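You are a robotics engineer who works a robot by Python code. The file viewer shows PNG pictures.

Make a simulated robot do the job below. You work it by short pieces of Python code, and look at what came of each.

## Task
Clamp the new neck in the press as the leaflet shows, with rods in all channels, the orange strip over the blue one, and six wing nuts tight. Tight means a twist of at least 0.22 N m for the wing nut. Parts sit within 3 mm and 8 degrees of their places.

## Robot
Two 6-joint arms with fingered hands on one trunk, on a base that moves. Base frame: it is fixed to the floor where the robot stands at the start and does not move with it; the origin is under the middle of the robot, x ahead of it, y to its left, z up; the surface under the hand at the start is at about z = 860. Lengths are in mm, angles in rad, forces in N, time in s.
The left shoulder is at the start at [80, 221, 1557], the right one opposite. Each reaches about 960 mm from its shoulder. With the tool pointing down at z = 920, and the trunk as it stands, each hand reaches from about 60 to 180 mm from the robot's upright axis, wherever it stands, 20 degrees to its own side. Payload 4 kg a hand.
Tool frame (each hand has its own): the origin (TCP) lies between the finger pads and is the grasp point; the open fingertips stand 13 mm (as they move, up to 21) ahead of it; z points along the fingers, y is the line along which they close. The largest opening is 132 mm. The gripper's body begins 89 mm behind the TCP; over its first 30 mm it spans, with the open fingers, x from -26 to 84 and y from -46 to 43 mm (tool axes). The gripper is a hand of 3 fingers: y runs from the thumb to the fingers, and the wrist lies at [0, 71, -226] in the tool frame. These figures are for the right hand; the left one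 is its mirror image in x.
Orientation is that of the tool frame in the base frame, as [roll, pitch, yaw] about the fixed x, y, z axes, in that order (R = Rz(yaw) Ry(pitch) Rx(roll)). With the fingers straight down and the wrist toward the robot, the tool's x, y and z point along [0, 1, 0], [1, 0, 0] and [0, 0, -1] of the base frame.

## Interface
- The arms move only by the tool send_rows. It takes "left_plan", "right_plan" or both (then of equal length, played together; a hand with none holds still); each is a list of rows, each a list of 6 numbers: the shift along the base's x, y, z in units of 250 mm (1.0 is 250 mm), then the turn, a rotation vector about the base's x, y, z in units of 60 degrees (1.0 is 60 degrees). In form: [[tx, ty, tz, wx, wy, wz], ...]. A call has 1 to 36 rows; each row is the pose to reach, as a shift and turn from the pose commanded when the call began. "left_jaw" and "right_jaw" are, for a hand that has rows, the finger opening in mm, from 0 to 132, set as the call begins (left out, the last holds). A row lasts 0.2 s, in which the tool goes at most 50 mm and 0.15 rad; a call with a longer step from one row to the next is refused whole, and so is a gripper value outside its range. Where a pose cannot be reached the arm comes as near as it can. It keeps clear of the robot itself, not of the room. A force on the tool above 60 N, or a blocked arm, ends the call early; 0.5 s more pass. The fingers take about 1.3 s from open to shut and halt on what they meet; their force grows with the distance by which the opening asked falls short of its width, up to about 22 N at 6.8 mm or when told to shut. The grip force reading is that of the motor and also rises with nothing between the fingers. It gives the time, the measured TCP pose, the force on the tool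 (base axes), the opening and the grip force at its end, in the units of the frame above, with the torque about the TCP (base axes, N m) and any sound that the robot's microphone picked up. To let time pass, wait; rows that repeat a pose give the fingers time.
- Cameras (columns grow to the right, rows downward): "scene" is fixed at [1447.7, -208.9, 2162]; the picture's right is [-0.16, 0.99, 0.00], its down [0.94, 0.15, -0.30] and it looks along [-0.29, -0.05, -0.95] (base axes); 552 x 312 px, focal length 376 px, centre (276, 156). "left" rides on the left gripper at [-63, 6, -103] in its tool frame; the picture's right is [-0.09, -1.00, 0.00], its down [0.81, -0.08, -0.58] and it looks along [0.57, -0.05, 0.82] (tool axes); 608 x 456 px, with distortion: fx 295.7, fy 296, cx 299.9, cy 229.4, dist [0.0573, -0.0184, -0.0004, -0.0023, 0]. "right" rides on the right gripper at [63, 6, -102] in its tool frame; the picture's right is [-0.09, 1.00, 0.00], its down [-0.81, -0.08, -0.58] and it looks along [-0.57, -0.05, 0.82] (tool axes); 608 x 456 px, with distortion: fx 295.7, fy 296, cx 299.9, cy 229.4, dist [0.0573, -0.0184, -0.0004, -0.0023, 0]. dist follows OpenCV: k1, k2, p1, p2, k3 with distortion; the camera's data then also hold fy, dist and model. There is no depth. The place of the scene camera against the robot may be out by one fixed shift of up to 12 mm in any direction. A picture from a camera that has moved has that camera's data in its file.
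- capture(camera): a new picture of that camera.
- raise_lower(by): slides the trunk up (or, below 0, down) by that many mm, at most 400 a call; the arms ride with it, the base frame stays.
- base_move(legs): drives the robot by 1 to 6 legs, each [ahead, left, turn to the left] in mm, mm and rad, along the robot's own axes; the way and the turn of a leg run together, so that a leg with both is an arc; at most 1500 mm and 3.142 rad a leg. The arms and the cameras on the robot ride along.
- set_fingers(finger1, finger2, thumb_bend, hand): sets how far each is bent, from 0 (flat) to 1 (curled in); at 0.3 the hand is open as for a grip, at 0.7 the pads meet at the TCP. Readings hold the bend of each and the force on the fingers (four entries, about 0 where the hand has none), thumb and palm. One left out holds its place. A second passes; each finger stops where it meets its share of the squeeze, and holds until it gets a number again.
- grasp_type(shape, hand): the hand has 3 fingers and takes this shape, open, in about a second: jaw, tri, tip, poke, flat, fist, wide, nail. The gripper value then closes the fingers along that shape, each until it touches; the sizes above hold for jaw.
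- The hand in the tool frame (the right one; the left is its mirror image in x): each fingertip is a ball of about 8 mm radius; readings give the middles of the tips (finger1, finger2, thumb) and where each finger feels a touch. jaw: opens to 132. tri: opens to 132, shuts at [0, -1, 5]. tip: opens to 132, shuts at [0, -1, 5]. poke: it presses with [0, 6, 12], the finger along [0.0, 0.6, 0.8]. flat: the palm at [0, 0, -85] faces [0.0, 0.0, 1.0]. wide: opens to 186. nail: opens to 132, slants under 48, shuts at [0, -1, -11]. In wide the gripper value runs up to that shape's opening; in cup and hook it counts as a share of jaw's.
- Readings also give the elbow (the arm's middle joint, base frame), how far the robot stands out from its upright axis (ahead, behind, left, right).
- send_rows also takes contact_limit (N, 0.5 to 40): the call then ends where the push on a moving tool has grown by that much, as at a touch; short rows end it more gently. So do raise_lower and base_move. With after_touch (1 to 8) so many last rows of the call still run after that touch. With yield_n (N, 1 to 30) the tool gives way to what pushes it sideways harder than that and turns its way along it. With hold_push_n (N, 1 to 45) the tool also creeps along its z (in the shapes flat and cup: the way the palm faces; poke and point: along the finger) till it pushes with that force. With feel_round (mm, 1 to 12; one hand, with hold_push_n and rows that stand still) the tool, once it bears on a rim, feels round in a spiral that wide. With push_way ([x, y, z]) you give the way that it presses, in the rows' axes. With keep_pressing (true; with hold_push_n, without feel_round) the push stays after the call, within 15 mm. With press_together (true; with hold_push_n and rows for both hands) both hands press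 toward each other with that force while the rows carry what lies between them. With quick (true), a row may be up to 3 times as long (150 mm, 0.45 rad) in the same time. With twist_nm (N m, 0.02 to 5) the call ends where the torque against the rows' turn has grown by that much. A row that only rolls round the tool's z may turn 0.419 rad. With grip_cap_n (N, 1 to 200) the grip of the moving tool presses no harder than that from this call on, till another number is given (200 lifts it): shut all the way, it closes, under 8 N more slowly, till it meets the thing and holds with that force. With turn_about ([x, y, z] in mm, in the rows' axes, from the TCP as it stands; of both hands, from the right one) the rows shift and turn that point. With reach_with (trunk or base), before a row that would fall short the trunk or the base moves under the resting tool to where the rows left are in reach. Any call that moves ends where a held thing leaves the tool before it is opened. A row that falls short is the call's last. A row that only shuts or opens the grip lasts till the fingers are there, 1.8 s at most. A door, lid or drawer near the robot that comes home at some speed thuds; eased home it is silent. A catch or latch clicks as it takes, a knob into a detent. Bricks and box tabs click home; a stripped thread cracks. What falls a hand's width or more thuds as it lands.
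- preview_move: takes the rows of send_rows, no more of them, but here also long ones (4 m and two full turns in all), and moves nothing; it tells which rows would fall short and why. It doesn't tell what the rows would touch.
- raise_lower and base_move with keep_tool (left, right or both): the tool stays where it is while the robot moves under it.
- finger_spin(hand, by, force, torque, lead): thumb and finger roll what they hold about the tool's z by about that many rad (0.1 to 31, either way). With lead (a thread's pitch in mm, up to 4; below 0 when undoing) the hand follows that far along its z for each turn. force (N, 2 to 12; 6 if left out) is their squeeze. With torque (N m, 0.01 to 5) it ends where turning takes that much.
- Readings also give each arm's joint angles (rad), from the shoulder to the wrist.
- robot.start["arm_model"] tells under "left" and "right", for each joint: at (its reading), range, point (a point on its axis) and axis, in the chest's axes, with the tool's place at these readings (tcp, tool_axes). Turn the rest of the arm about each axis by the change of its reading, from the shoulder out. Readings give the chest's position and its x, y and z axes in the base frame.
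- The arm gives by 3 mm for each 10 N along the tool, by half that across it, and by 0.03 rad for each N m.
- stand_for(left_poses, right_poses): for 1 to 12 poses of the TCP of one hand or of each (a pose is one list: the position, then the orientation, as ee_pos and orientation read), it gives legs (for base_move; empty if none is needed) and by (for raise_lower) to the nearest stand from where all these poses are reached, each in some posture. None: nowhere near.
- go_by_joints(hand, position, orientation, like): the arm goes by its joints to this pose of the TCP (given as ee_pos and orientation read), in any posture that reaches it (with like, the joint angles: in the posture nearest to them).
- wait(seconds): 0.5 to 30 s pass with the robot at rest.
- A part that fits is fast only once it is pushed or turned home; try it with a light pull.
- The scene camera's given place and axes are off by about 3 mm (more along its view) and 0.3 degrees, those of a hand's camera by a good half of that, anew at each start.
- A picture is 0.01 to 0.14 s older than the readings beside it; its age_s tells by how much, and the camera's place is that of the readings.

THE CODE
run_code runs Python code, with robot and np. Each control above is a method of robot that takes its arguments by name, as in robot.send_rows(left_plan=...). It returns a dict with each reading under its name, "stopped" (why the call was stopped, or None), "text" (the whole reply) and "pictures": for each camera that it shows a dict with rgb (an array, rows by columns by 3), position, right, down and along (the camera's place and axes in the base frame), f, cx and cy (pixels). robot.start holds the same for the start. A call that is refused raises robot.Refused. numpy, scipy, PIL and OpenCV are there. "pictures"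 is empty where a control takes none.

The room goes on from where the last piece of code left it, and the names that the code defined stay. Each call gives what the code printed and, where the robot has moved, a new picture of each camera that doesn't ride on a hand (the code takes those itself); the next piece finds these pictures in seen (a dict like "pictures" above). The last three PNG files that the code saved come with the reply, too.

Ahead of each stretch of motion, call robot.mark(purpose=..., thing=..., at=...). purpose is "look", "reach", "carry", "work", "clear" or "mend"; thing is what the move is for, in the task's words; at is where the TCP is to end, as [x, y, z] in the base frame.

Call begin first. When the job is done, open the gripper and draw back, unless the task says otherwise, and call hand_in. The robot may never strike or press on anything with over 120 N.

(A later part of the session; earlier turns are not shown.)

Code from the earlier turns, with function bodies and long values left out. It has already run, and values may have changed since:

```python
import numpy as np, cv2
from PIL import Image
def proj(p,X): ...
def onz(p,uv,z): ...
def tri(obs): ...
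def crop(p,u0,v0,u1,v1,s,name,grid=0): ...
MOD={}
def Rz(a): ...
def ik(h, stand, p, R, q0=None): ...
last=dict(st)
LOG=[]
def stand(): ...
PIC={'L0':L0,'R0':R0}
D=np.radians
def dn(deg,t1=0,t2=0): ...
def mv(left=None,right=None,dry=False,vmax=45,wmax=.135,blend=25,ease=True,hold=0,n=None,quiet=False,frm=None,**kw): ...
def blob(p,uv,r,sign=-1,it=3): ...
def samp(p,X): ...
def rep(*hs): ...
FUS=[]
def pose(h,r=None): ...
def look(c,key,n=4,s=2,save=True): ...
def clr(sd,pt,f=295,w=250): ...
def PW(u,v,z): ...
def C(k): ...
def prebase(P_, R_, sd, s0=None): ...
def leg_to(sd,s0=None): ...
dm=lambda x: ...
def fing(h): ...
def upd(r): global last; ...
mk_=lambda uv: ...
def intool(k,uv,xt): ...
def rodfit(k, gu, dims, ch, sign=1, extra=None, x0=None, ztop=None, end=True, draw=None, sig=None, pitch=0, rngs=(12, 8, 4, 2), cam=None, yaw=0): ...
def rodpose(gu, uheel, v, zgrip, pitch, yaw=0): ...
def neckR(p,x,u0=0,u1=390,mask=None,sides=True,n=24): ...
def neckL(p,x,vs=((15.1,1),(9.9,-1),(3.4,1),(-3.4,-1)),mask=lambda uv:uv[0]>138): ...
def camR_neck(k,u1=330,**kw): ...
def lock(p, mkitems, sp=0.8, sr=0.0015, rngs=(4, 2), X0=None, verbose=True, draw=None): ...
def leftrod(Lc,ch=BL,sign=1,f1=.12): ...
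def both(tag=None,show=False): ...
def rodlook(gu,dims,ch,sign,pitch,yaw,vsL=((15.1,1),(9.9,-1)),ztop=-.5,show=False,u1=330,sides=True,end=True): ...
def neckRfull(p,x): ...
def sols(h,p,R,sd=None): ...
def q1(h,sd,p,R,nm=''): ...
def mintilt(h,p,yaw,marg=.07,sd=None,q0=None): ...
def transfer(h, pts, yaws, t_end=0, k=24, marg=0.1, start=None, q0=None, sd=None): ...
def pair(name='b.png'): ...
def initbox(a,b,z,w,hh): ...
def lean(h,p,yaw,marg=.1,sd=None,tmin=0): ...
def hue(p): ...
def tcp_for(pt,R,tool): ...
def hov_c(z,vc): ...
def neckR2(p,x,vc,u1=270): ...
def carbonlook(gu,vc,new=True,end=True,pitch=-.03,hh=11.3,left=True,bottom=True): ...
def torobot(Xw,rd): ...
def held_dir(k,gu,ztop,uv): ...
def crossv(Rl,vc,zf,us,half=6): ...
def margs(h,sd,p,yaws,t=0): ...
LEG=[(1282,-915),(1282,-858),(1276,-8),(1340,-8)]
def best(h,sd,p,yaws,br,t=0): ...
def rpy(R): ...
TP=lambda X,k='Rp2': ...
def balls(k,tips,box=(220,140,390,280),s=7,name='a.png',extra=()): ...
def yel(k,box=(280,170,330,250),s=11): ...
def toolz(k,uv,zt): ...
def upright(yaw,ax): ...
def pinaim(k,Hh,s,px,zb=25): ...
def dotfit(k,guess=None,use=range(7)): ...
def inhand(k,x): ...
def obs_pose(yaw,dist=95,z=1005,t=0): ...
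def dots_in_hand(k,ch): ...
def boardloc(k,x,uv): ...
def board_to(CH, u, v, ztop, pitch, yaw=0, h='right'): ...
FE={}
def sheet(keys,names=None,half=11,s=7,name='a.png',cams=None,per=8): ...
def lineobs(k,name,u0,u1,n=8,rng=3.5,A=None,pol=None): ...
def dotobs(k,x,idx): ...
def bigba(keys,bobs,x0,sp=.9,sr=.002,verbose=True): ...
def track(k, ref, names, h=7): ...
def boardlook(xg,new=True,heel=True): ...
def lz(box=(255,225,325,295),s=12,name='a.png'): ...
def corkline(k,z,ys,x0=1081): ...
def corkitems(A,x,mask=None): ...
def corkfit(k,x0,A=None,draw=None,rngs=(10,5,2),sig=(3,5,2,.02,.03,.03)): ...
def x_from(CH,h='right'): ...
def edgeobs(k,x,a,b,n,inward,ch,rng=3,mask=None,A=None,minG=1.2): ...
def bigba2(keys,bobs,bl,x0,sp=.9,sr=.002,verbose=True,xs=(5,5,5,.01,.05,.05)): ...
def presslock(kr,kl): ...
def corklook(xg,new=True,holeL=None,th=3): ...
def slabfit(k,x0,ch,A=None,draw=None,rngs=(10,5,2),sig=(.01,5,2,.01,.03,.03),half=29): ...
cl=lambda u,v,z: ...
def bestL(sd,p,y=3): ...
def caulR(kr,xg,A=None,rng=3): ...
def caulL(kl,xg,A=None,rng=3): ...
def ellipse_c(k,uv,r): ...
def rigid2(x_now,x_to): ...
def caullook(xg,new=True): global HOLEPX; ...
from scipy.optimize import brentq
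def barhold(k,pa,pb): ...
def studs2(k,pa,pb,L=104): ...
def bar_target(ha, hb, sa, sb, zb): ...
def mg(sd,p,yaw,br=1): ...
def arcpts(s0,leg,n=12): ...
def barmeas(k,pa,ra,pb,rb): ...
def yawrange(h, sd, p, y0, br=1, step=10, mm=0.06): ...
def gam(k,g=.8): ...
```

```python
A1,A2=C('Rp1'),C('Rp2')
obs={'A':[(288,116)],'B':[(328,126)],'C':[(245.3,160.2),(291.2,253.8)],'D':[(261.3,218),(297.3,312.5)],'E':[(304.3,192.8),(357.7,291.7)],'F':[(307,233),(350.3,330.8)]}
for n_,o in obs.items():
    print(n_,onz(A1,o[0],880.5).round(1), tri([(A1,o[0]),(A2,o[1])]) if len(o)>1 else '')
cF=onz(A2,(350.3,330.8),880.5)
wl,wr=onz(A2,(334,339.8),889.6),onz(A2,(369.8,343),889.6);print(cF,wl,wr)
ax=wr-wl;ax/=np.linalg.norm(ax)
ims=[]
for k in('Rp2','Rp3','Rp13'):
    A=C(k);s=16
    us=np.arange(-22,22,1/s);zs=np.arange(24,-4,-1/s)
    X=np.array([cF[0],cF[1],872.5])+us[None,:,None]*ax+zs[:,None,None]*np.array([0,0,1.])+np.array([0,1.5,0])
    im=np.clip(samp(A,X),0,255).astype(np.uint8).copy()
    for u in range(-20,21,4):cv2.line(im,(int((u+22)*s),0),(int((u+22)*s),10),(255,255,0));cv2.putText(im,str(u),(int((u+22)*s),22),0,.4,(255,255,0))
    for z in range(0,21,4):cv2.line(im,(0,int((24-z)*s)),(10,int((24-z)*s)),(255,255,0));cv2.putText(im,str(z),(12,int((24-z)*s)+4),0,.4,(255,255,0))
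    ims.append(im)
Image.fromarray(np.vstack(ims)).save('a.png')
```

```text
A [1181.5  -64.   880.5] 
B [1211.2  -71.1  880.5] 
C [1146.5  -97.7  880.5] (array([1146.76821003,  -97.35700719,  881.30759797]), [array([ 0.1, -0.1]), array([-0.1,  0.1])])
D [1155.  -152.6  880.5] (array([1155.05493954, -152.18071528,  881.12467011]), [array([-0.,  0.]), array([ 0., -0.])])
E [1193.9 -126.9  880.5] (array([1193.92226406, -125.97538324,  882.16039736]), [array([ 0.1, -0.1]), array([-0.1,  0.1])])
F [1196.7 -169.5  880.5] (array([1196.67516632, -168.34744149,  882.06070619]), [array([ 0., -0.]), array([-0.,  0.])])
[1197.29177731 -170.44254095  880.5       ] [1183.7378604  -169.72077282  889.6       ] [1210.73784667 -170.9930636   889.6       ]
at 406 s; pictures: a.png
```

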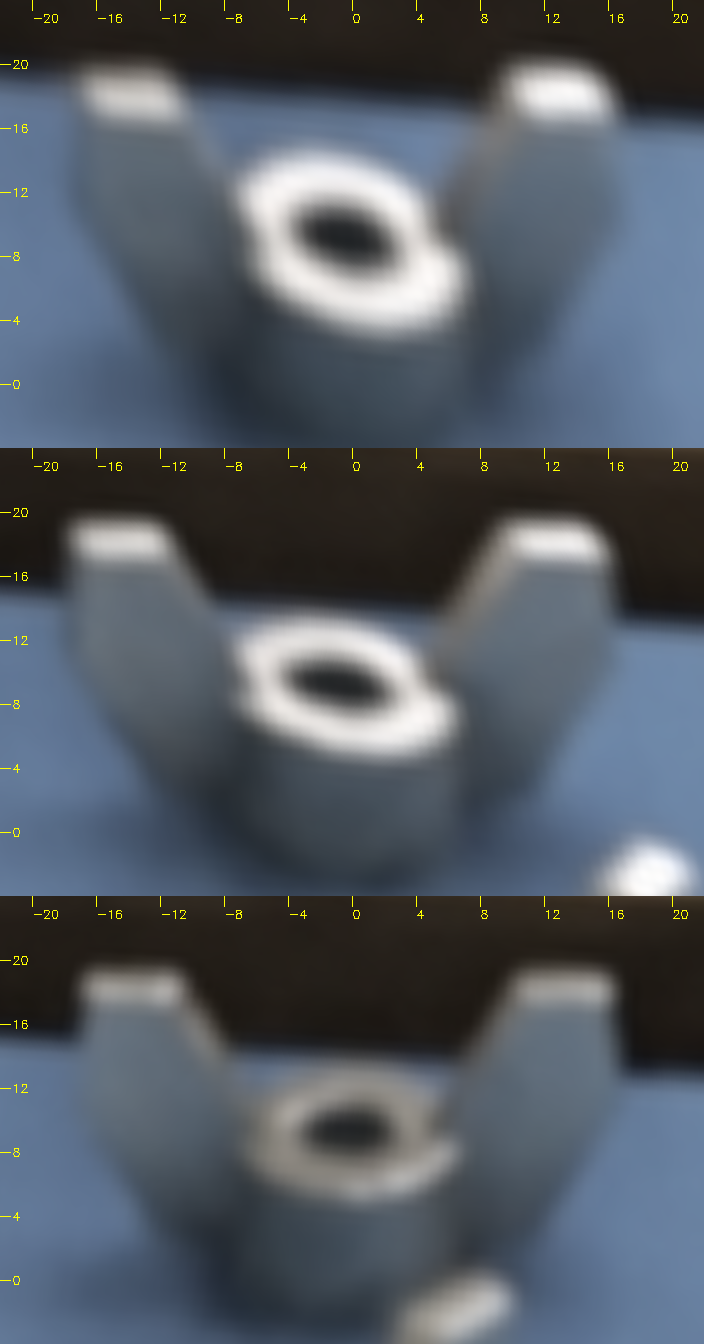

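```python
def capsule(im,k,box,s,a,b,r,col):
    A=C(k);p,R=PIC[k]['ee']
    for t in np.linspace(0,1,4):
        Xc=p+R@(np.array(a)*(1-t)+np.array(b)*t);d=Xc-A['position'];d/=np.linalg.norm(d);e1=np.cross(d,[1,0,0.3]);e1/=np.linalg.norm(e1);e2=np.cross(d,e1)
        an=np.linspace(0,2*np.pi,48);uv=proj(A,Xc+r*(np.cos(an)[:,None]*e1+np.sin(an)[:,None]*e2))
        for u,v in uv:cv2.circle(im,(int((u-box[0]+.5)*s),int((v-box[1]+.5)*s)),1,col,-1)
for k,tj,fj in[('Rt6',(222,233),(393,166)),('Rr7',(190,236),(437,164)),('Rr1',(165,237),(468,164)),('Rp1',(121,235),(518,161))]:
    rd=PIC[k]['rd'];print(k,rd['right_width'],rd['right_shape'],rd['right_bend'],rd['right_fingertips'],'thumb joint',intool(k,tj,0),intool(k,tj,3),'finger joint',intool(k,fj,21))
ims=[]
for k in('Rt6','Rr1','Rp1'):
    ims.append(crop(gam(k,.6),20,170,300,330,4,None,20))
Image.fromarray(np.vstack(ims)).save('a.png')
NUT={'A':(1181.5,-64,3),'B':(1211.1,-71.2,3),'C':(1146.5,-97.6,0),'D':(1155,-152.4,-5),'E':(1193.9,-126.6,40),'F':(1196.9,-169.3,87)}
STUD=['st0f','st0n','st160f','st160n','st-160f','st-160n']
for sh,hd,cz in[((1520,-440),190,1550),((1570,-470),185,1560),((1570,-470),185,1585),((1550,-470),185,1585),((1600,-480),185,1545),((1560,-500),185,1560)]:
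    b=np.array(sh)-Rz(D(hd))[:2,:2]@[80,-221];sd=(b[0],b[1],D(hd),cz)
    print(np.round(sd,2),'clr',round(min(clr(sd,L) for L in LEG)))
    print('   nuts',[(n_,mg(sd,(x,y,887),yw)) for n_,(x,y,yw) in NUT.items()])
    o=[]
    for s_ in STUD:
        P=PW(FE[s_][0],FE[s_][1],990);ad=np.degrees(np.arctan2(P[1]-sh[1],P[0]-sh[0]))%360
        o.append((s_,yawrange('right',sd,P,int(round((ad-120)/10)*10))))
    print('   ',o)
```

```text
Rt6 19.2 jaw [0.65, 0.65, 0.64] [[12.3, 15.3, 3.5], [-11.4, 16.2, 4.7], [0.5, -18.4, 4.2]] thumb joint [  0.  -29.3 -12.1] [  3.  -27.6 -16.5] finger joint [ 21.   32.  -12.1]
Rr7 48.2 jaw [0.55, 0.56, 0.56] [[13.2, 32.4, 5.2], [-11.7, 32.3, 4.9], [-0.1, -33.5, 4.8]] thumb joint [  0.  -41.2 -12.5] [  3.  -38.9 -16.8] finger joint [ 21.   45.1 -13.6]
Rr1 68.9 jaw [0.49, 0.48, 0.49] [[11.9, 43.6, 5.3], [-11.4, 42.2, 4.7], [-0.3, -43.4, 4.1]] thumb joint [ -0.  -50.8 -11.9] [  3.  -48.1 -16.3] finger joint [ 21.   53.5 -15.6]
Rp1 131.0 tip [0.31, 0.31, 0.3] [[12.3, 72.9, 5.9], [-11.5, 73.0, 5.9], [-0.3, -74.3, 5.0]] thumb joint [  0.  -69.2  -8.4] [  3.  -65.5 -12.9] finger joint [ 21.   67.2 -16.8]
[1637.16 -643.75    3.32 1550.  ] clr 92
   nuts [('A', np.float64(0.74)), ('B', np.float64(0.69)), ('C', np.float64(0.85)), ('D', np.float64(0.72)), ('E', np.float64(0.5)), ('F', np.float64(0.09))]
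    [('st0f', [40, 130]), ('st0n', [50, 130]), ('st160f', [20, 100]), ('st160n', [20, 100]), ('st-160f', [60, 160]), ('st-160n', [70, 150])]
[1668.96 -683.19    3.23 1560.  ] clr 106
   nuts [('A', np.float64(0.82)), ('B', np.float64(0.83)), ('C', np.float64(0.85)), ('D', np.float64(0.74)), ('E', np.float64(0.61)), ('F', np.float64(0.23))]
    [('st0f', [40, 130]), ('st0n', [40, 130]), ('st160f', [20, 100]), ('st160n', [20, 100]), ('st-160f', [50, 160]), ('st-160n', [60, 150])]
[1668.96 -683.19    3.23 1585.  ] clr 106
   nuts [('A', np.float64(0.65)), ('B', np.float64(0.82)), ('C', np.float64(0.69)), ('D', np.float64(0.8)), ('E', np.float64(0.69)), ('F', np.float64(0.34))]
    [('st0f', [40, 130]), ('st0n', [40, 130]), ('st160f', [20, 110]), ('st160n', [20, 100]), ('st-160f', [50, 180]), ('st-160n', [60, 160])]
[1648.96 -683.19    3.23 1585.  ] clr 86
   nuts [('A', np.float64(0.74)), ('B', np.float64(0.8)), ('C', np.float64(0.79)), ('D', np.float64(0.82)), ('E', np.float64(0.65)), ('F', np.float64(0.28))]
    [('st0f', [40, 130]), ('st0n', [40, 130]), ('st160f', [20, 110]), ('st160n', [20, 100]), ('st-160f', [60, 170]), ('st-160n', [60, 160])]
[1698.96 -693.19    3.23 1545.  ] clr 135
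   nuts [('A', np.float64(0.71)), ('B', np.float64(0.87)), ('C', np.float64(0.74)), ('D', np.float64(0.7)), ('E', np.float64(0.64)), ('F', np.float64(0.27))]
    [('st0f', [40, 120]), ('st0n', [40, 120]), ('st160f', [20, 100]), ('st160n', [20, 90]), ('st-160f', [50, 160]), ('st-160n', [60, 150])]
[1658.96 -713.19    3.23 1560.  ] clr 93
   nuts [('A', np.float64(0.68)), ('B', np.float64(0.78)), ('C', np.float64(0.74)), ('D', np.float64(0.82)), ('E', np.float64(0.61)), ('F', np.float64(0.25))]
    [('st0f', [40, 120]), ('st0n', [40, 120]), ('st160f', [10, 100]), ('st160n', [10, 90]), ('st-160f', [50, 150]), ('st-160n', [60, 150])]
at 406 s; pictures: a.png
```

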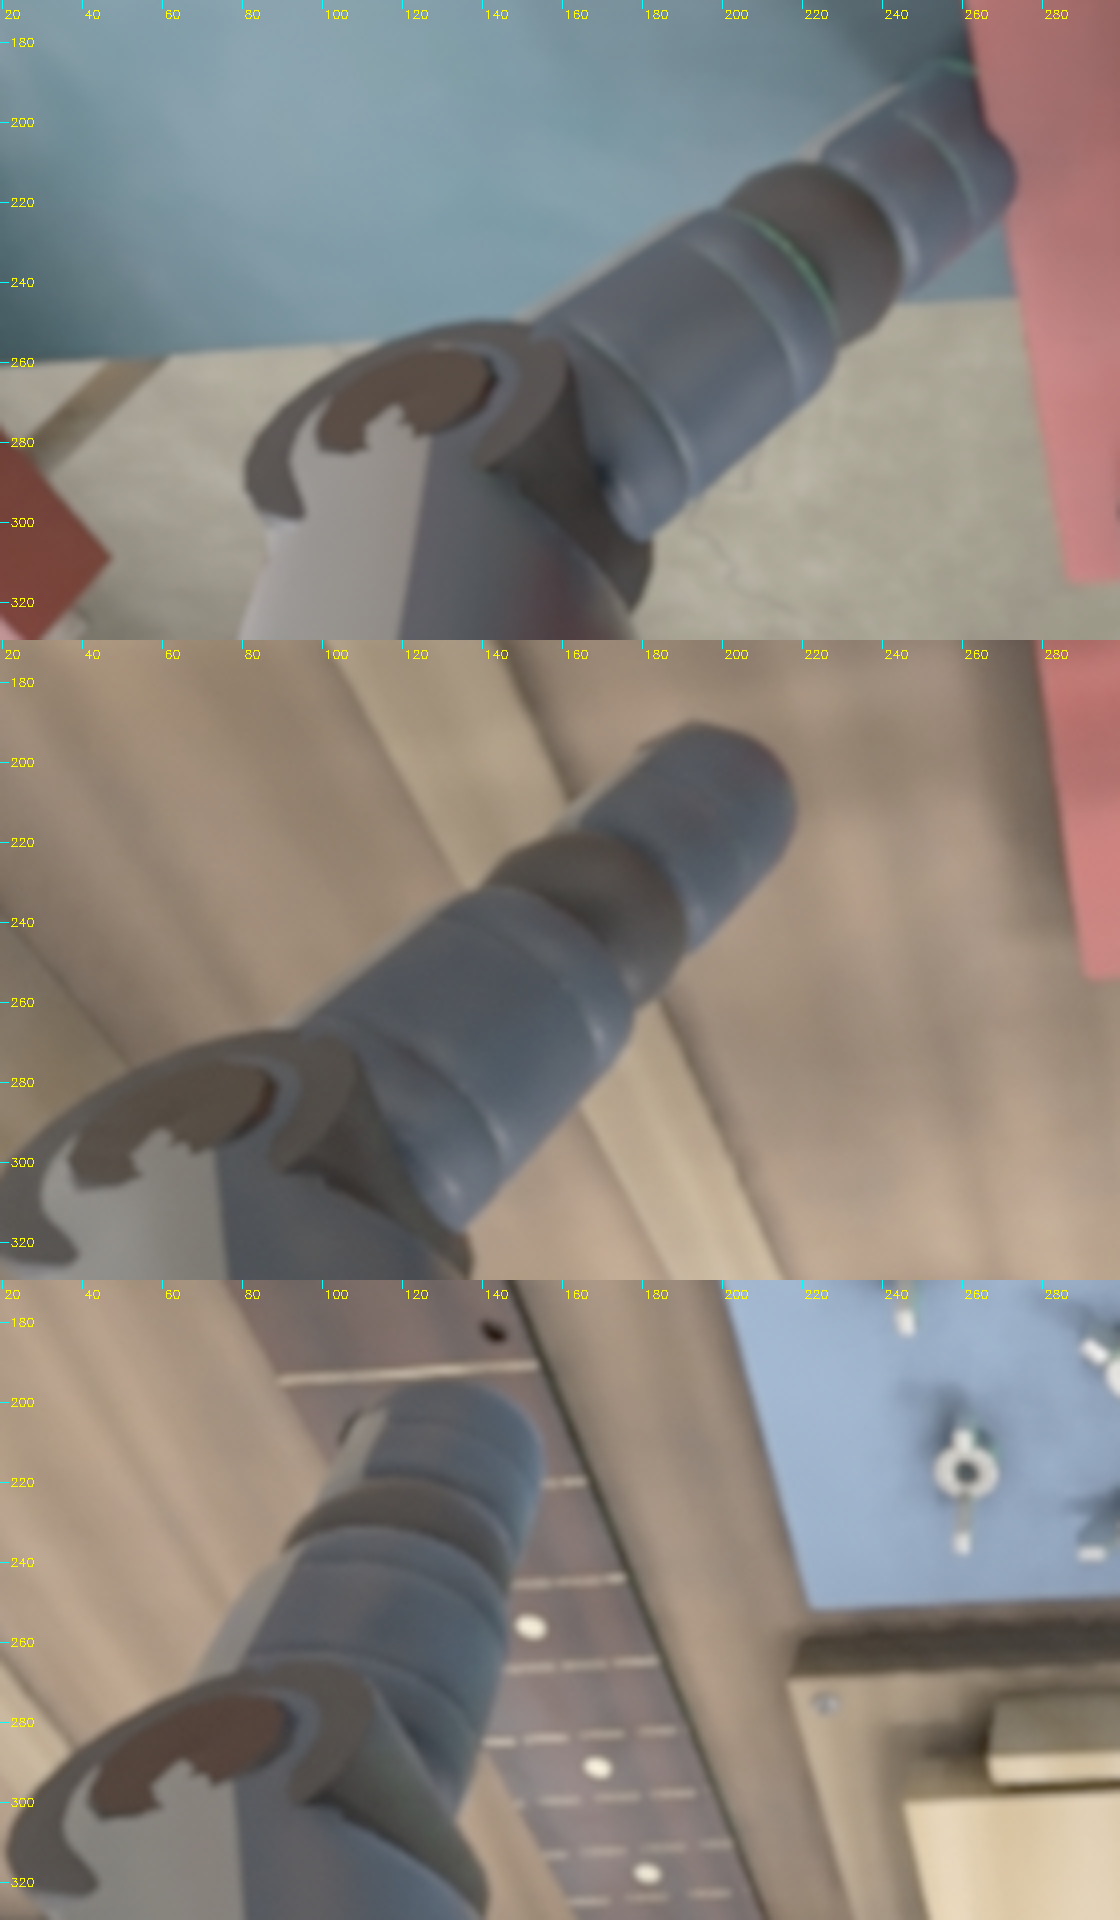

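```python
def nutpts(c,wd):
    # surface points of a nut; c = centre of base, wd = wing direction in deg
    P=[]
    for a in np.arange(0,360,15):
        for z in(0,4,8.5):P.append([7*np.cos(D(a)),7*np.sin(D(a)),z])
    poly=np.array([(6,8),(11,17),(16,17),(17,10),(11,2),(6,2),(6,8)],float)
    for i in range(6):
        for t in np.linspace(0,1,6):
            s,z=poly[i]*(1-t)+poly[i+1]*t
            for sg in(1,-1):
                for y in(-1.5,1.5):P.append([sg*s,y,z])
    for s in(8,10,12,14):
        for z in(8,10,12):
            for sg in(1,-1):
                for y in(-1.5,1.5):P.append([sg*s,y,z])
    return np.array(P)@Rz(D(wd)).T+c
def digits(w):
    sf=D(np.interp(w,[0,19,48,69,131],[52,45,34,27,-14]));st=D(np.interp(w,[0,19,48,69,131],[43,36,26,20,-18]))
    o=[]
    for x in(12,-12):a=np.array([x,w/2+8.2,5]);o.append((a,a+30*np.array([0,np.sin(sf),-np.cos(sf)]),8.3))
    a=np.array([0,-w/2-9.2,4]);o.append((a,a+30*np.array([0,-np.sin(st),-np.cos(st)]),9.2));return o
def gap(p,R,w,P):
    Q=(P-p)@R;o=[]
    for a,b,r in digits(w):
        t=np.clip((Q-a)@(b-a)/900,0,1);o.append(np.min(np.linalg.norm(Q-a-t[:,None]*(b-a),axis=1))-r)
    return np.round(o,1)
WD={}
for n_,(a,b) in {'A':((286.3,98),(290,138.5)),'B':((327.8,110),(330,148)),'C':((240,147),(246,180)),'D':((260.5,208.5),(260.3,235.5)),'E':((292.5,187.5),(315.8,207.5)),'F':((292,238),(321.5,239))}.items():
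    a,b=onz(A1,a,889.6),onz(A1,b,889.6);WD[n_]=np.degrees(np.arctan2(*(a-b)[1::-1]))%360
    NUT[n_]=(NUT[n_][0],NUT[n_][1],WD[n_]-90);print(n_,((a+b)/2).round(1),round(WD[n_],1))
left_=list('EFDCAB')
for i,n_ in enumerate(left_):
    x,y,yw=NUT[n_];R=dn(yw);p=np.array([x,y,886.5])-R[:,1]*2.6
    print(n_,round(yw),{m:gap(p,R,15,nutpts([NUT[m][0],NUT[m][1],872.5],WD[m])).tolist() for m in left_[i:] if gap(p,R,15,nutpts([NUT[m][0],NUT[m][1],872.5],WD[m])).min()<8})
SN=(1669,-683,D(185),1580.)
s0=stand();Sm=(1655,-570,D(186),s0[3]);l1=leg_to(Sm);l2=leg_to(SN,Sm)
print([round(min(clr(s,L) for L in LEG)) for s in arcpts(s0,leg_to(SN))])
```

```text
A [1182.   -63.7  889.6] 93.9
B [1211.2  -71.2  889.6] 96.6
C [1146.2  -97.2  889.6] 93.2
D [1155.2 -151.3  889.6] 85.2
E [1193.8 -126.7  889.6] 135.9
F [1196.3 -169.1  889.6] 177.4
E 46 {'E': [2.5, 2.5, 3.2], 'B': [5.0, 20.6, 51.6]}
F 87 {'F': [2.5, 2.5, 3.2]}
D -5 {'D': [2.5, 2.5, 3.2]}
C 3 {'C': [2.5, 2.5, 3.2], 'A': [2.0, 20.9, 47.5]}
A 4 {'A': [2.5, 2.5, 3.2], 'B': [-1.9, -1.5, 33.0]}
B 7 {'B': [2.5, 2.5, 3.2]}
[129, 159, 146, 118, 92, 70, 56, 58, 70, 82, 94, 106]
at 406 s; pictures: none, as the robot has not moved
```

```python
x,y,yw=NUT['E']
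P2,R2=prebase(np.array([x,y,1075.]),dn(yw),SN);print(P2)
robot.mark(purpose='clear',thing='red bar',at=list(map(float,P2)))
p,R=pose('right')
mv(right=[(p+[0,0,55],R),(np.array([1080,-280,1005.]),dn(66)),(P2,R2)],right_jaw=48,pre=1,vmax=46,blend=35)
robot.mark(purpose='reach',thing='wing nut',at=[x,y,887])
r=upd(robot.raise_lower(by=SN[3]-stand()[3]));print(r['stopped'])
r=upd(robot.base_move(legs=[leg_to(SN)]));print(r['stopped']);rep('right','left')
look('right','N0',save=True)
```

```text
[985.2948606  159.79207306 941.4       ]
  plan right n 19 minmarg 0.10 maxdq 0.15 elbowz 1069 err 0.0 q end [ 0.97  0.37  1.47  0.73 -1.85  1.67] elbow [1262.  -36. 1111.]
  >> ["right joints allow a turn about the tool's z of: [1.396, -0.175]"]
t 412.0 stopped None | stand [1489.8 -366.8   -3.  1446.3]
  right [986.2 159.2 941.3] rd- [-0.4  0.4 -0.1] yaw 48.85 z [-0.007  0.003] F [0.0, 0.0, 0.1] T [0.01, -0.03, 0.01] w 49.4 g 0.1 q [ 0.96  0.36  1.49  0.73 -1.84  1.67]
None
None
t 417.2 stopped None | stand [1668.5   -685.1     -3.054 1575.8  ]
  right [1195.  -132.4 1075.7] rd- [0.4 0.4 0.7] yaw 45.77 z [-0.006  0.004] F [0.3, -0.7, -0.5] T [-0.02, 0.0, -0.01] w 49.4 g 0.0 q [ 0.96  0.36  1.5   0.73 -1.85  1.68]
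  left [ 1374.6 -1111.7  1192.1] rd- [0.4 0.3 0.5] yaw 95.10 z [ 0.01  -0.002] F [-0.2, 0.0, 0.2] T [-0.01, 0.0, 0.02] w 69.0 g 0.1 q [ 0.4  -0.08  2.44 -0.7  -1.96 -2.38]
at 417 s; pictures: scene, N0.png
```

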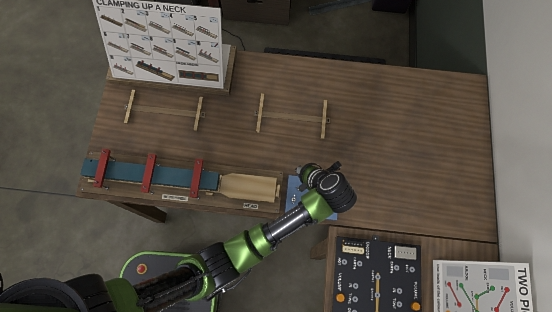

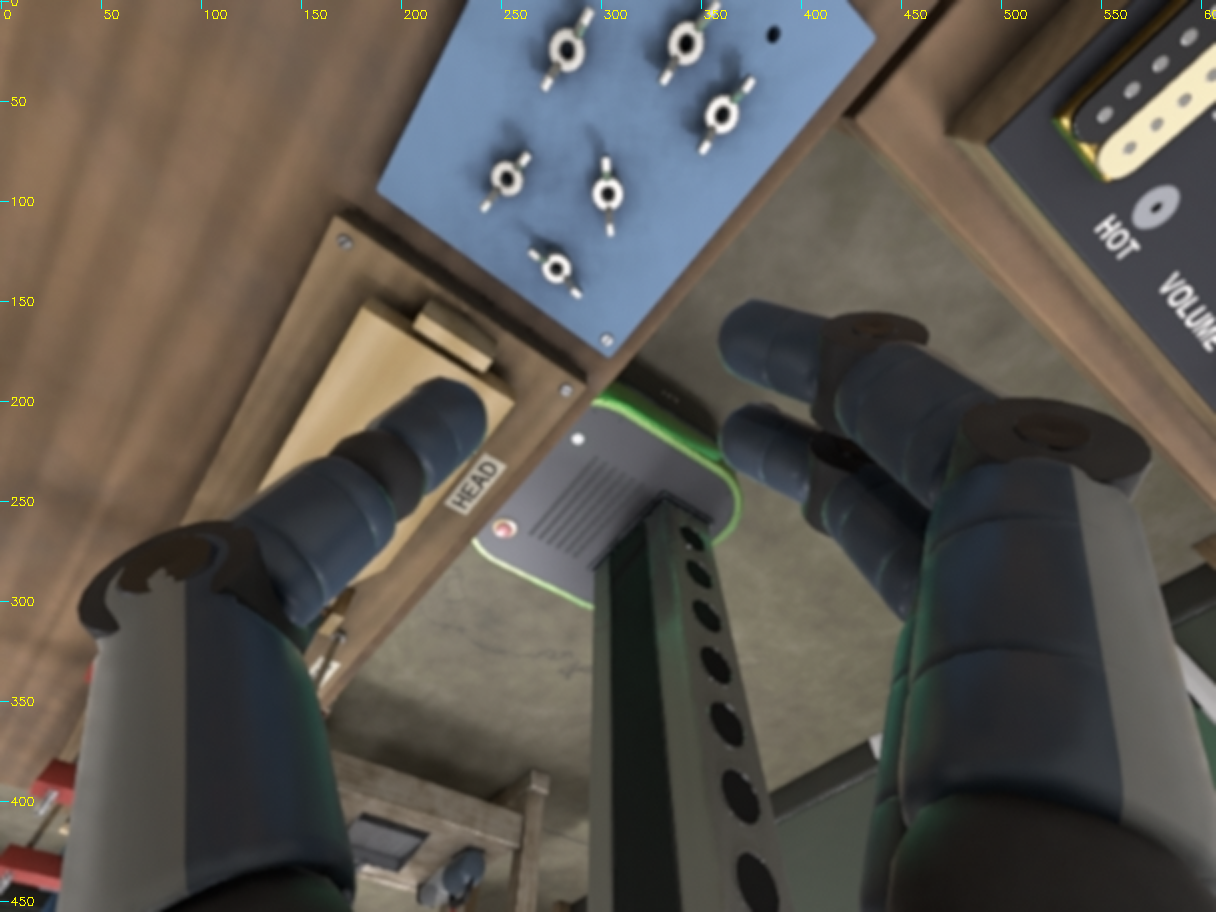

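```python
print(onz(C('N0'),blob(PIC['N0'],(303.5,96.5),3.2),881))
r=upd(robot.grasp_type(shape='tip',hand='right'))
x,y,yw=NUT['E'];R=dn(yw);g=np.array([x,y,0])-R[:,1]*2.6
mv(right=[(g+[0,0,909],R)],right_jaw=16,vmax=36,hold=1)
fing('right')
look('right','N1',save=False)
crop(gam('N1'),240,120,370,260,8,'a.png',10);print(proj(C('N1'),np.array([x,y,881])))
```

```text
[1194.29819653 -126.93815603  881.        ]
  plan right n 8 minmarg 0.19 maxdq 0.12 elbowz 1239 err 0.0 q end [ 0.96  0.42  0.92  0.7  -1.46  1.34] elbow [1449. -326. 1250.]
  >> ["right joints allow a turn about the tool's z of: [1.396, -0.873]"]
t 420.4 stopped None | stand [1667.6   -683.2     -3.054 1577.9  ]
  right [1192.2 -128.8  908.5] rd- [ 0.4  0.  -0.1] yaw 45.77 z [-0.002 -0.002] F [-0.2, 0.0, -0.5] T [0.0, -0.03, 0.0] w 17.0 g 0.0 q [ 0.96  0.42  0.92  0.7  -1.46  1.34]
  tips [[12.5, 13.2, 4.5], [-12.4, 13.0, 2.9], [0.5, -12.0, 1.7]] ff [0.0, 0.1, 0.0, 0.0, 0.0, 0.0] touch None
[305.95344217 178.7864157 ]
at 420 s; pictures: scene, a.png
```

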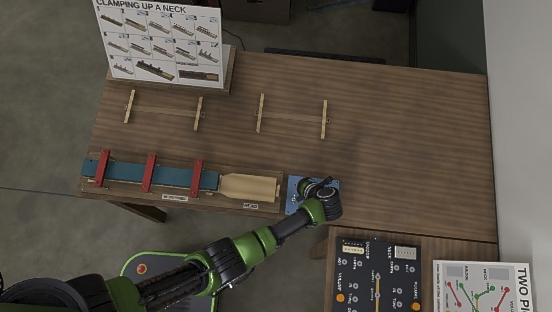

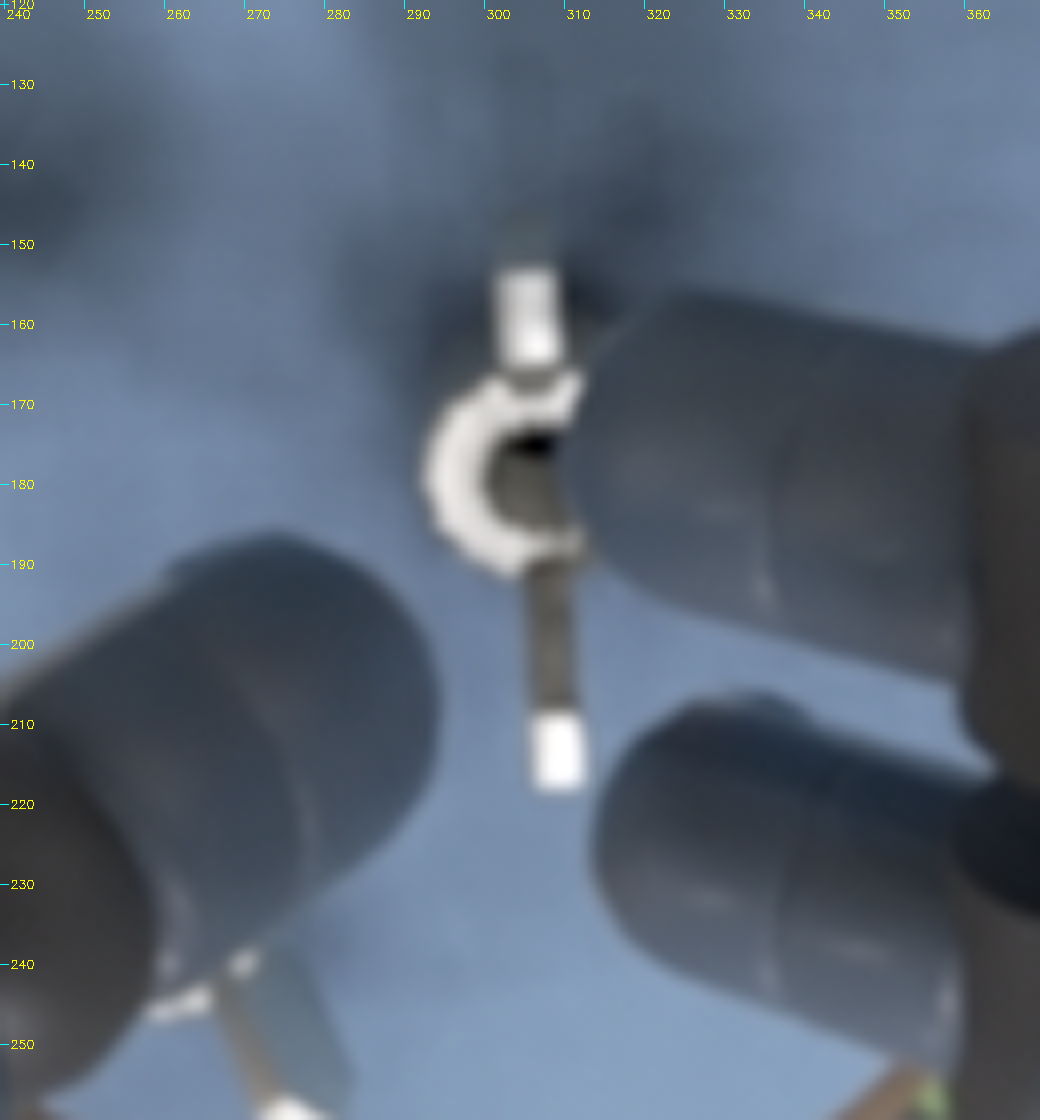

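```python
def nutfrom(k,wa,wb,z=None):
    A=C(k)
    if z is None:z=brentq(lambda z:np.linalg.norm(onz(A,wa,z)-onz(A,wb,z))-27,800,1010)
    a,b=onz(A,wa,z),onz(A,wb,z);return (a+b)/2,np.degrees(np.arctan2(*(a-b)[1::-1]))%360,np.linalg.norm(a-b)
print(nutfrom('N1',(305.3,159.2),(309.3,213.3),889.6),nutfrom('N1',(305.3,159.2),(309.3,213.3)),onz(C('N1'),(306.2,179.3),881))
c,wd,_=nutfrom('N1',(305.3,159.2),(309.3,213.3),889.6)
R=dn(wd-90);g=c-R[:,1]*2.8
mv(right=[(np.array([g[0],g[1],900]),R),(np.array([g[0],g[1],883.5]),R)],right_jaw=26,vmax=5,blend=3,contact_limit=1.5)
fing('right')
look('right','N2',save=False)
balls('N2',last['right_fingertips'],box=(240,140,370,260),s=8)
```

```text
(array([1194.58275199, -126.54074712,  889.6       ]), np.float64(135.11985585681037), np.float64(27.28587269803157)) (array([1194.13586079, -126.06557206,  890.86718966]), np.float64(135.1198558568104), np.float64(26.999999999999904)) [1194.16517916 -126.72434791  881.        ]
  plan right n 7 minmarg 0.56 maxdq 0.03 elbowz 1251 err 0.0 q end [ 0.96  0.46  0.78  0.71 -1.37  1.28] elbow [1441. -317. 1258.]
  >> ["right joints allow a turn about the tool's z of: [1.396, -0.698]", "stopped in row 7 (right hand): the force on the tool changed by as much as was asked; the commanded pose now lies on the row's line, as far along as the tool got"]
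t 422.3 stopped stopped in row 7 (right hand): the force on the tool changed by as much as was asked; the commanded pose now lies on the row's line, as far along as the tool got | stand [1667.4   -682.9     -3.054 1577.9  ]
  right [1192.6 -128.9  889. ] rd- [-0.1  0.1 -0.5] yaw 45.26 z [-0.001 -0.004] F [-0.3, 0.2, 0.7] T [-0.03, 0.01, 0.03] w 25.1 g 0.1 q [ 0.96  0.45  0.81  0.71 -1.4   1.3 ]
  tips [[11.7, 21.2, 5.2], [-11.8, 20.9, 4.8], [0.1, -21.8, 3.8]] ff [0.0, 0.0, 0.1, 0.1, 0.7, 0.0] touch [None, None, [0.9, -23.6, 14.4]]
at 422 s; pictures: scene, a.png
```

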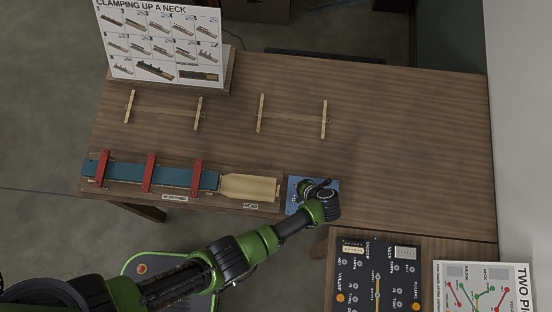

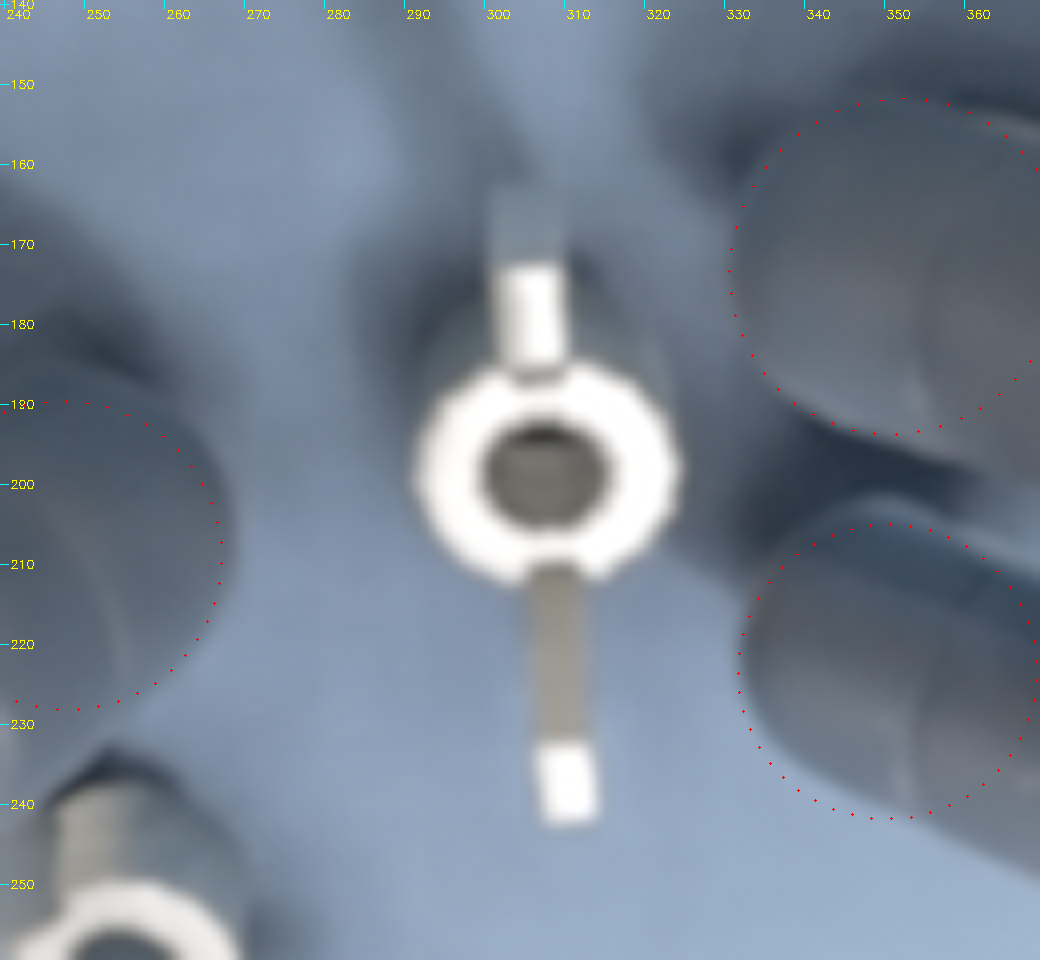

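```python
for nm,a,b in[('bore',(306.2,179.3),(307.4,199)),('w1',(305.3,159.2),(305.8,179)),('w2',(309.3,213.3),(310.3,237.2))]:
    X,e=tri([(C('N1'),a),(C('N2'),b)]);p,R=PIC['N2']['ee'];print(nm,X.round(2),e,(R.T@(X-p)).round(2))
print(nutfrom('N2',(305.8,179),(310.3,237.2)))
for z in(4,5,6,7,8):print(z,toolz('N2',(307.4,199),z).round(2),np.linalg.norm(toolz('N2',(291,199),z)-toolz('N2',(324.3,198),z)).round(2))
for z in(-4,-3,-2,-1):print(z,toolz('N2',(305.8,179),z).round(2),toolz('N2',(310.3,237.2),z).round(2))
print(FUS[-1]['cam'][0],FUS[-1]['ee'][0],FUS[-1]['fk'][0],FUS[-1]['cmd'])
```

```text
bore [1193.76 -125.93  882.81] [array([0.5, 0. ]), array([-0.6, -0. ])] [1.33 2.97 6.13]
w1 [1184.26 -115.95  892.5 ] [array([0.4, 0. ]), array([-0.5, -0. ])] [15.08  3.33 -3.58]
w2 [1203.54 -135.33  891.36] [array([0.1, 0. ]), array([-0.2, -0. ])] [-12.25   3.14  -2.39]
(array([1194.5270785 , -126.14914503,  890.5182747 ]), np.float64(134.67711457803182), np.float64(26.99999999999991))
4 [2.51 3.26 4.  ] 13.61
5 [1.94 3.24 5.  ] 13.74
6 [1.38 3.21 6.  ] 13.86
7 [0.82 3.19 7.  ] 13.99
8 [0.26 3.17 8.  ] 14.12
-4 [15.26  3.51 -4.  ] [-11.05   3.25  -4.  ]
-3 [14.79  3.49 -3.  ] [-11.8    3.22  -3.  ]
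-2 [14.31  3.47 -2.  ] [-12.54   3.2   -2.  ]
-1 [13.83  3.44 -1.  ] [-13.29   3.17  -1.  ]
[1193.61699608 -129.65632215  889.12326949] [1192.5 -128.8  888.5] [1191.76226171 -128.39099179  889.25065603] [1193.03385365 -128.74570087  889.41682668]
at 422 s; pictures: none, as the robot has not moved
```

```python
p,R=pose('right')
mv(right=[(p+[0,0,0.4]+R[:,0]*0.8,R)],right_jaw=0,grip_cap_n=8,n=1,hold=3,quiet=True);rep('right');fing('right')
look('right','N3',save=False)
balls('N3',last['right_fingertips'],box=(240,140,370,260),s=8)
```

```text
>> ["right joints allow a turn about the tool's z of: [1.396, -0.698]"]
t 424.5 stopped None | stand [1669.    -683.2     -3.054 1578.3  ]
  right [1192.5 -128.3  892. ] rd- [ 0.4  0.2 -1. ] yaw 45.29 z [-0.003 -0.003] F [-0.5, -1.8, 5.8] T [0.0, 0.0, 0.0] w 3.0 g 4.7 q [ 0.96  0.45  0.82  0.71 -1.4   1.3 ]
  tips [[11.9, 8.7, 5.3], [-11.9, 7.5, 3.8], [-0.1, -7.7, 1.6]] ff [1.5, 1.2, 0.0, 0.0, 6.6, 0.1] touch [[12.1, 2.7, 7.5], [-9.1, 1.8, 6.8], [-0.3, -3.5, 9.2]]
at 425 s; pictures: scene, a.png
```

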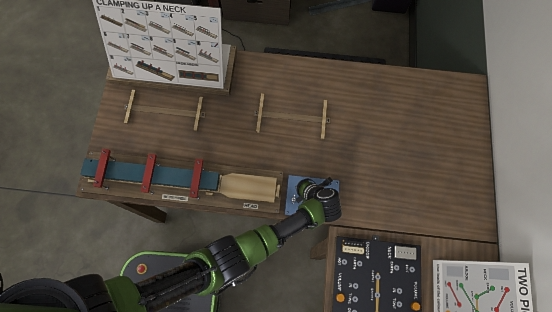

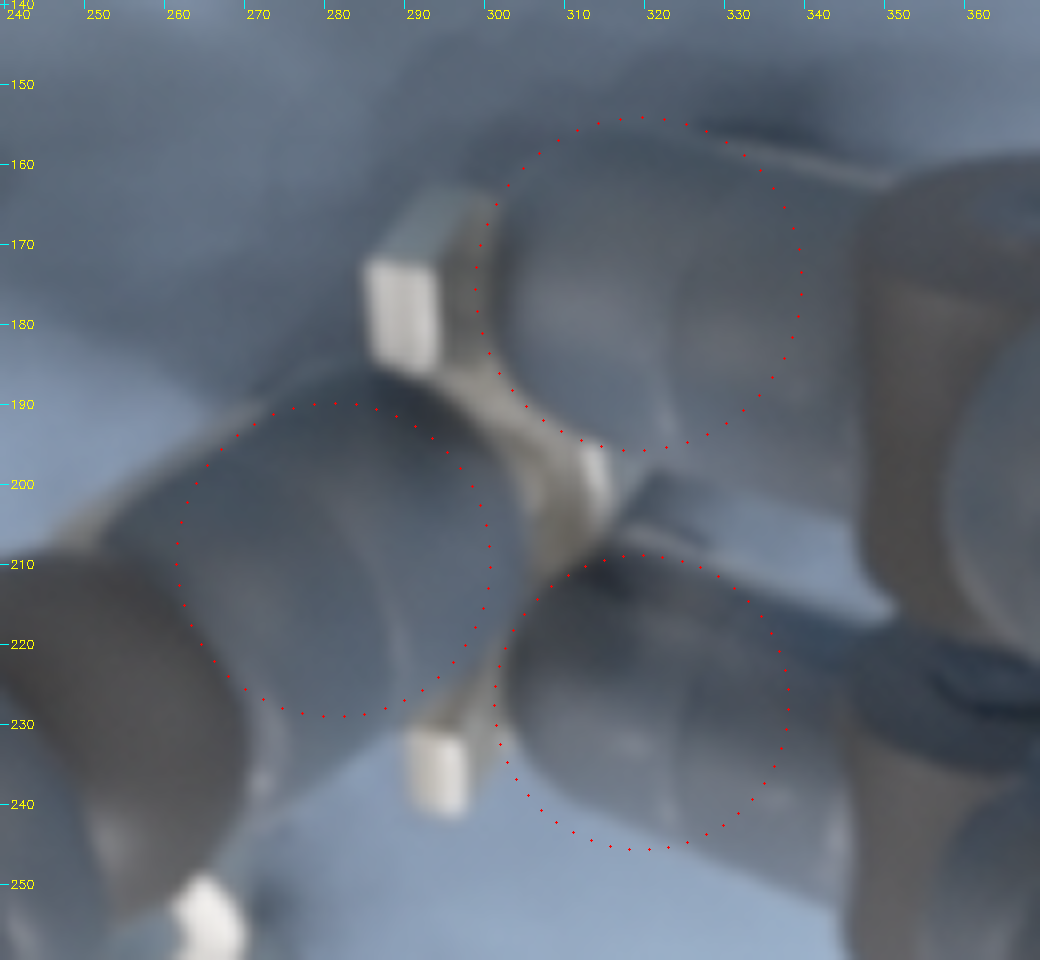

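```python
for k,v in PIC.items():
    rd=v.get('rd');h=v.get('hand')
    if rd and rd.get(h+'_shape')=='nail': print(k,rd[h+'_width'],rd[h+'_bend'],rd[h+'_fingertips'],rd.get(h+'_touch'),v['ee'][0].round(1))
print(type(LOG[0]),len(LOG))
for r_ in LOG:
    try:
        for h in('left','right'):
            if r_.get(h+'_shape')=='nail' and r_.get(h+'_touch'): print(r_['clock'],h,r_[h+'_width'],r_[h+'_ee_pos'],r_[h+'_fingertips'],r_[h+'_touch'],r_[h+'_finger forces'])
    except Exception as e: print(e);break
```

```text
R10 130.2 [0.3, 0.3, 0.31] [[12.4, 73.2, 5.7], [-12.5, 72.8, 5.2], [0.0, -74.9, 3.9]] [[12.1, 28.0, 4.8], [-12.1, 28.6, 5.4], [0.3, -30.6, 3.5]] [ 906.7 -254.7  962.6]
R11 19.9 [0.7, 0.69, 0.5] [[11.6, 18.0, -11.2], [-12.1, 17.9, -10.6], [-0.9, -16.7, -12.9]] [[12.1, 28.0, 4.8], [-12.1, 28.6, 5.4], [0.3, -30.6, 3.5]] [ 881.8 -225.9  897.2]
R12 0.2 [0.76, 0.75, 0.6] [[11.8, 5.7, -12.8], [-12.1, 6.9, -9.6], [-0.2, -6.9, -13.2]] [None, [-8.7, 1.9, -3.7], [-4.9, -4.2, -3.7]] [ 881.4 -226.7  896.3]
R21 0.0 [0.75, 0.75, 0.6] [[12.1, 7.3, -11.4], [-12.2, 7.7, -11.0], [0.4, -6.1, -13.6]] [[10.8, 2.3, -3.8], [-14.2, 1.9, -4.3], [-1.0, -3.9, -3.0]] [1204.4 -696.5  922.2]
R22 0.0 [0.75, 0.75, 0.6] [[12.1, 7.3, -11.4], [-12.2, 7.7, -11.0], [0.4, -6.1, -13.6]] [[11.0, 2.1, -4.0], [-13.0, 2.2, -3.7], [-1.5, -4.0, -3.3]] [1204.5 -695.6  912.5]
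R23 0.0 [0.75, 0.75, 0.6] [[12.1, 7.3, -11.4], [-12.2, 7.7, -11.0], [0.4, -6.1, -13.6]] [[11.1, 2.3, -4.0], [-12.7, 2.0, -3.8], [-2.7, -4.0, -2.8]] [1204.1 -697.   907.2]
R24 16.2 [0.71, 0.71, 0.51] [[11.9, 16.4, -10.5], [-11.8, 15.5, -10.7], [0.6, -17.3, -12.1]] None [1191.8 -484.3 1020.8]
Rf1 131.3 [0.3, 0.31, 0.3] [[12.3, 72.9, 6.0], [-11.8, 72.2, 6.4], [-0.1, -73.9, 4.8]] None [1038.6 -257.1  943.7]
Rf2 67.3 [0.56, 0.56, 0.53] [[12.1, 31.9, 4.4], [-11.6, 32.1, 2.1], [0.2, -28.7, 0.4]] None [1039.5 -254.8  899.3]
<class 'dict'> 189
56.6 right 130.2 [906.2, -254.9, 963.2] [[12.4, 73.2, 5.7], [-12.5, 72.8, 5.2], [0.0, -74.9, 3.9]] [[12.1, 28.0, 4.8], [-12.1, 28.6, 5.4], [0.3, -30.6, 3.5]] [0.0, 0.0, 0.1, 0.0, 0.1, 0.0]
58.7 right 19.9 [881.6, -226.4, 897.5] [[11.6, 18.0, -11.2], [-12.1, 17.9, -10.6], [-0.9, -16.7, -12.9]] [[12.1, 28.0, 4.8], [-12.1, 28.6, 5.4], [0.3, -30.6, 3.5]] [0.0, 0.1, 0.1, 0.1, 0.0, 0.0]
61.8 right 1.9 [880.9, -225.4, 872.0] [[11.4, 9.2, -11.4], [-12.2, 9.1, -9.2], [0.6, -10.0, -11.5]] [[12.1, 3.2, -9.8], [-11.1, 2.8, -10.2], [-0.2, -2.9, -10.5]] [2.9, 3.9, 0.0, 0.0, 6.3, 0.0]
63.5 right 0.2 [881.5, -226.4, 896.4] [[11.8, 5.7, -12.8], [-12.1, 6.9, -9.6], [-0.2, -6.9, -13.2]] [None, [-8.7, 1.9, -3.7], [-4.9, -4.2, -3.7]] [0.1, 4.2, 0.0, 0.0, 4.2, 0.0]
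64.8 right 0.2 [881.5, -226.1, 880.5] [[11.8, 5.7, -12.8], [-12.1, 6.9, -9.6], [-0.2, -6.9, -13.2]] [None, [-6.6, 2.2, -2.2], [-4.4, -3.0, -4.5]] [0.0, 3.8, 0.1, 0.0, 4.1, 0.0]
107.1 right 17.4 [954.8, -49.9, 859.5] [[11.9, 16.9, -11.6], [-12.8, 17.3, -11.2], [-0.1, -16.9, -12.0]] [None, None, [-1.4, -16.1, -2.8]] [0.0, 0.0, 0.0, 0.0, 1.9, 0.0]
108.9 right 0.0 [954.3, -51.5, 858.6] [[12.1, 7.3, -11.4], [-12.2, 7.7, -11.0], [0.5, -6.6, -12.5]] [[10.9, 2.3, -4.8], [-12.3, 2.2, -4.8], [0.5, -3.4, -3.8]] [1.3, 1.3, 0.0, 0.0, 3.3, 0.1]
110.8 right 0.0 [958.1, -49.4, 884.6] [[12.1, 7.3, -11.4], [-12.2, 7.7, -11.0], [0.5, -6.6, -12.5]] [[11.0, 1.8, -4.2], [-12.3, 1.9, -3.5], [0.5, -4.5, -4.2]] [0.9, 1.0, 0.0, 0.1, 1.8, 0.1]
118.2 right 0.0 [1203.4, -696.6, 922.0] [[12.1, 7.3, -11.4], [-12.2, 7.7, -11.0], [0.4, -6.1, -13.6]] [[10.8, 2.3, -3.8], [-14.2, 1.9, -4.3], [-1.0, -3.9, -3.0]] [1.3, 1.3, 0.1, 0.0, 2.6, 0.0]
119.3 right 0.0 [1204.3, -695.7, 912.2] [[12.1, 7.3, -11.4], [-12.2, 7.7, -11.0], [0.4, -6.1, -13.6]] [[11.0, 2.1, -4.0], [-13.0, 2.2, -3.7], [-1.5, -4.0, -3.3]] [1.3, 1.3, 0.0, 0.1, 2.6, 0.0]
120.1 right 0.0 [1204.4, -696.9, 907.5] [[12.1, 7.3, -11.4], [-12.2, 7.7, -11.0], [0.4, -6.1, -13.6]] [[11.1, 2.3, -4.0], [-12.7, 2.0, -3.8], [-2.7, -4.0, -2.8]] [1.2, 1.6, 0.0, 0.0, 2.7, 0.1]
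at 425 s; pictures: none, as the robot has not moved
```

```python
crop(gam('R24',.6),40,130,560,400,2.5,'a.png',20);crop(gam('R11',.6),40,130,560,400,2.5,'b.png',20);
```

```text
at 425 s; pictures: a.png, b.png
```

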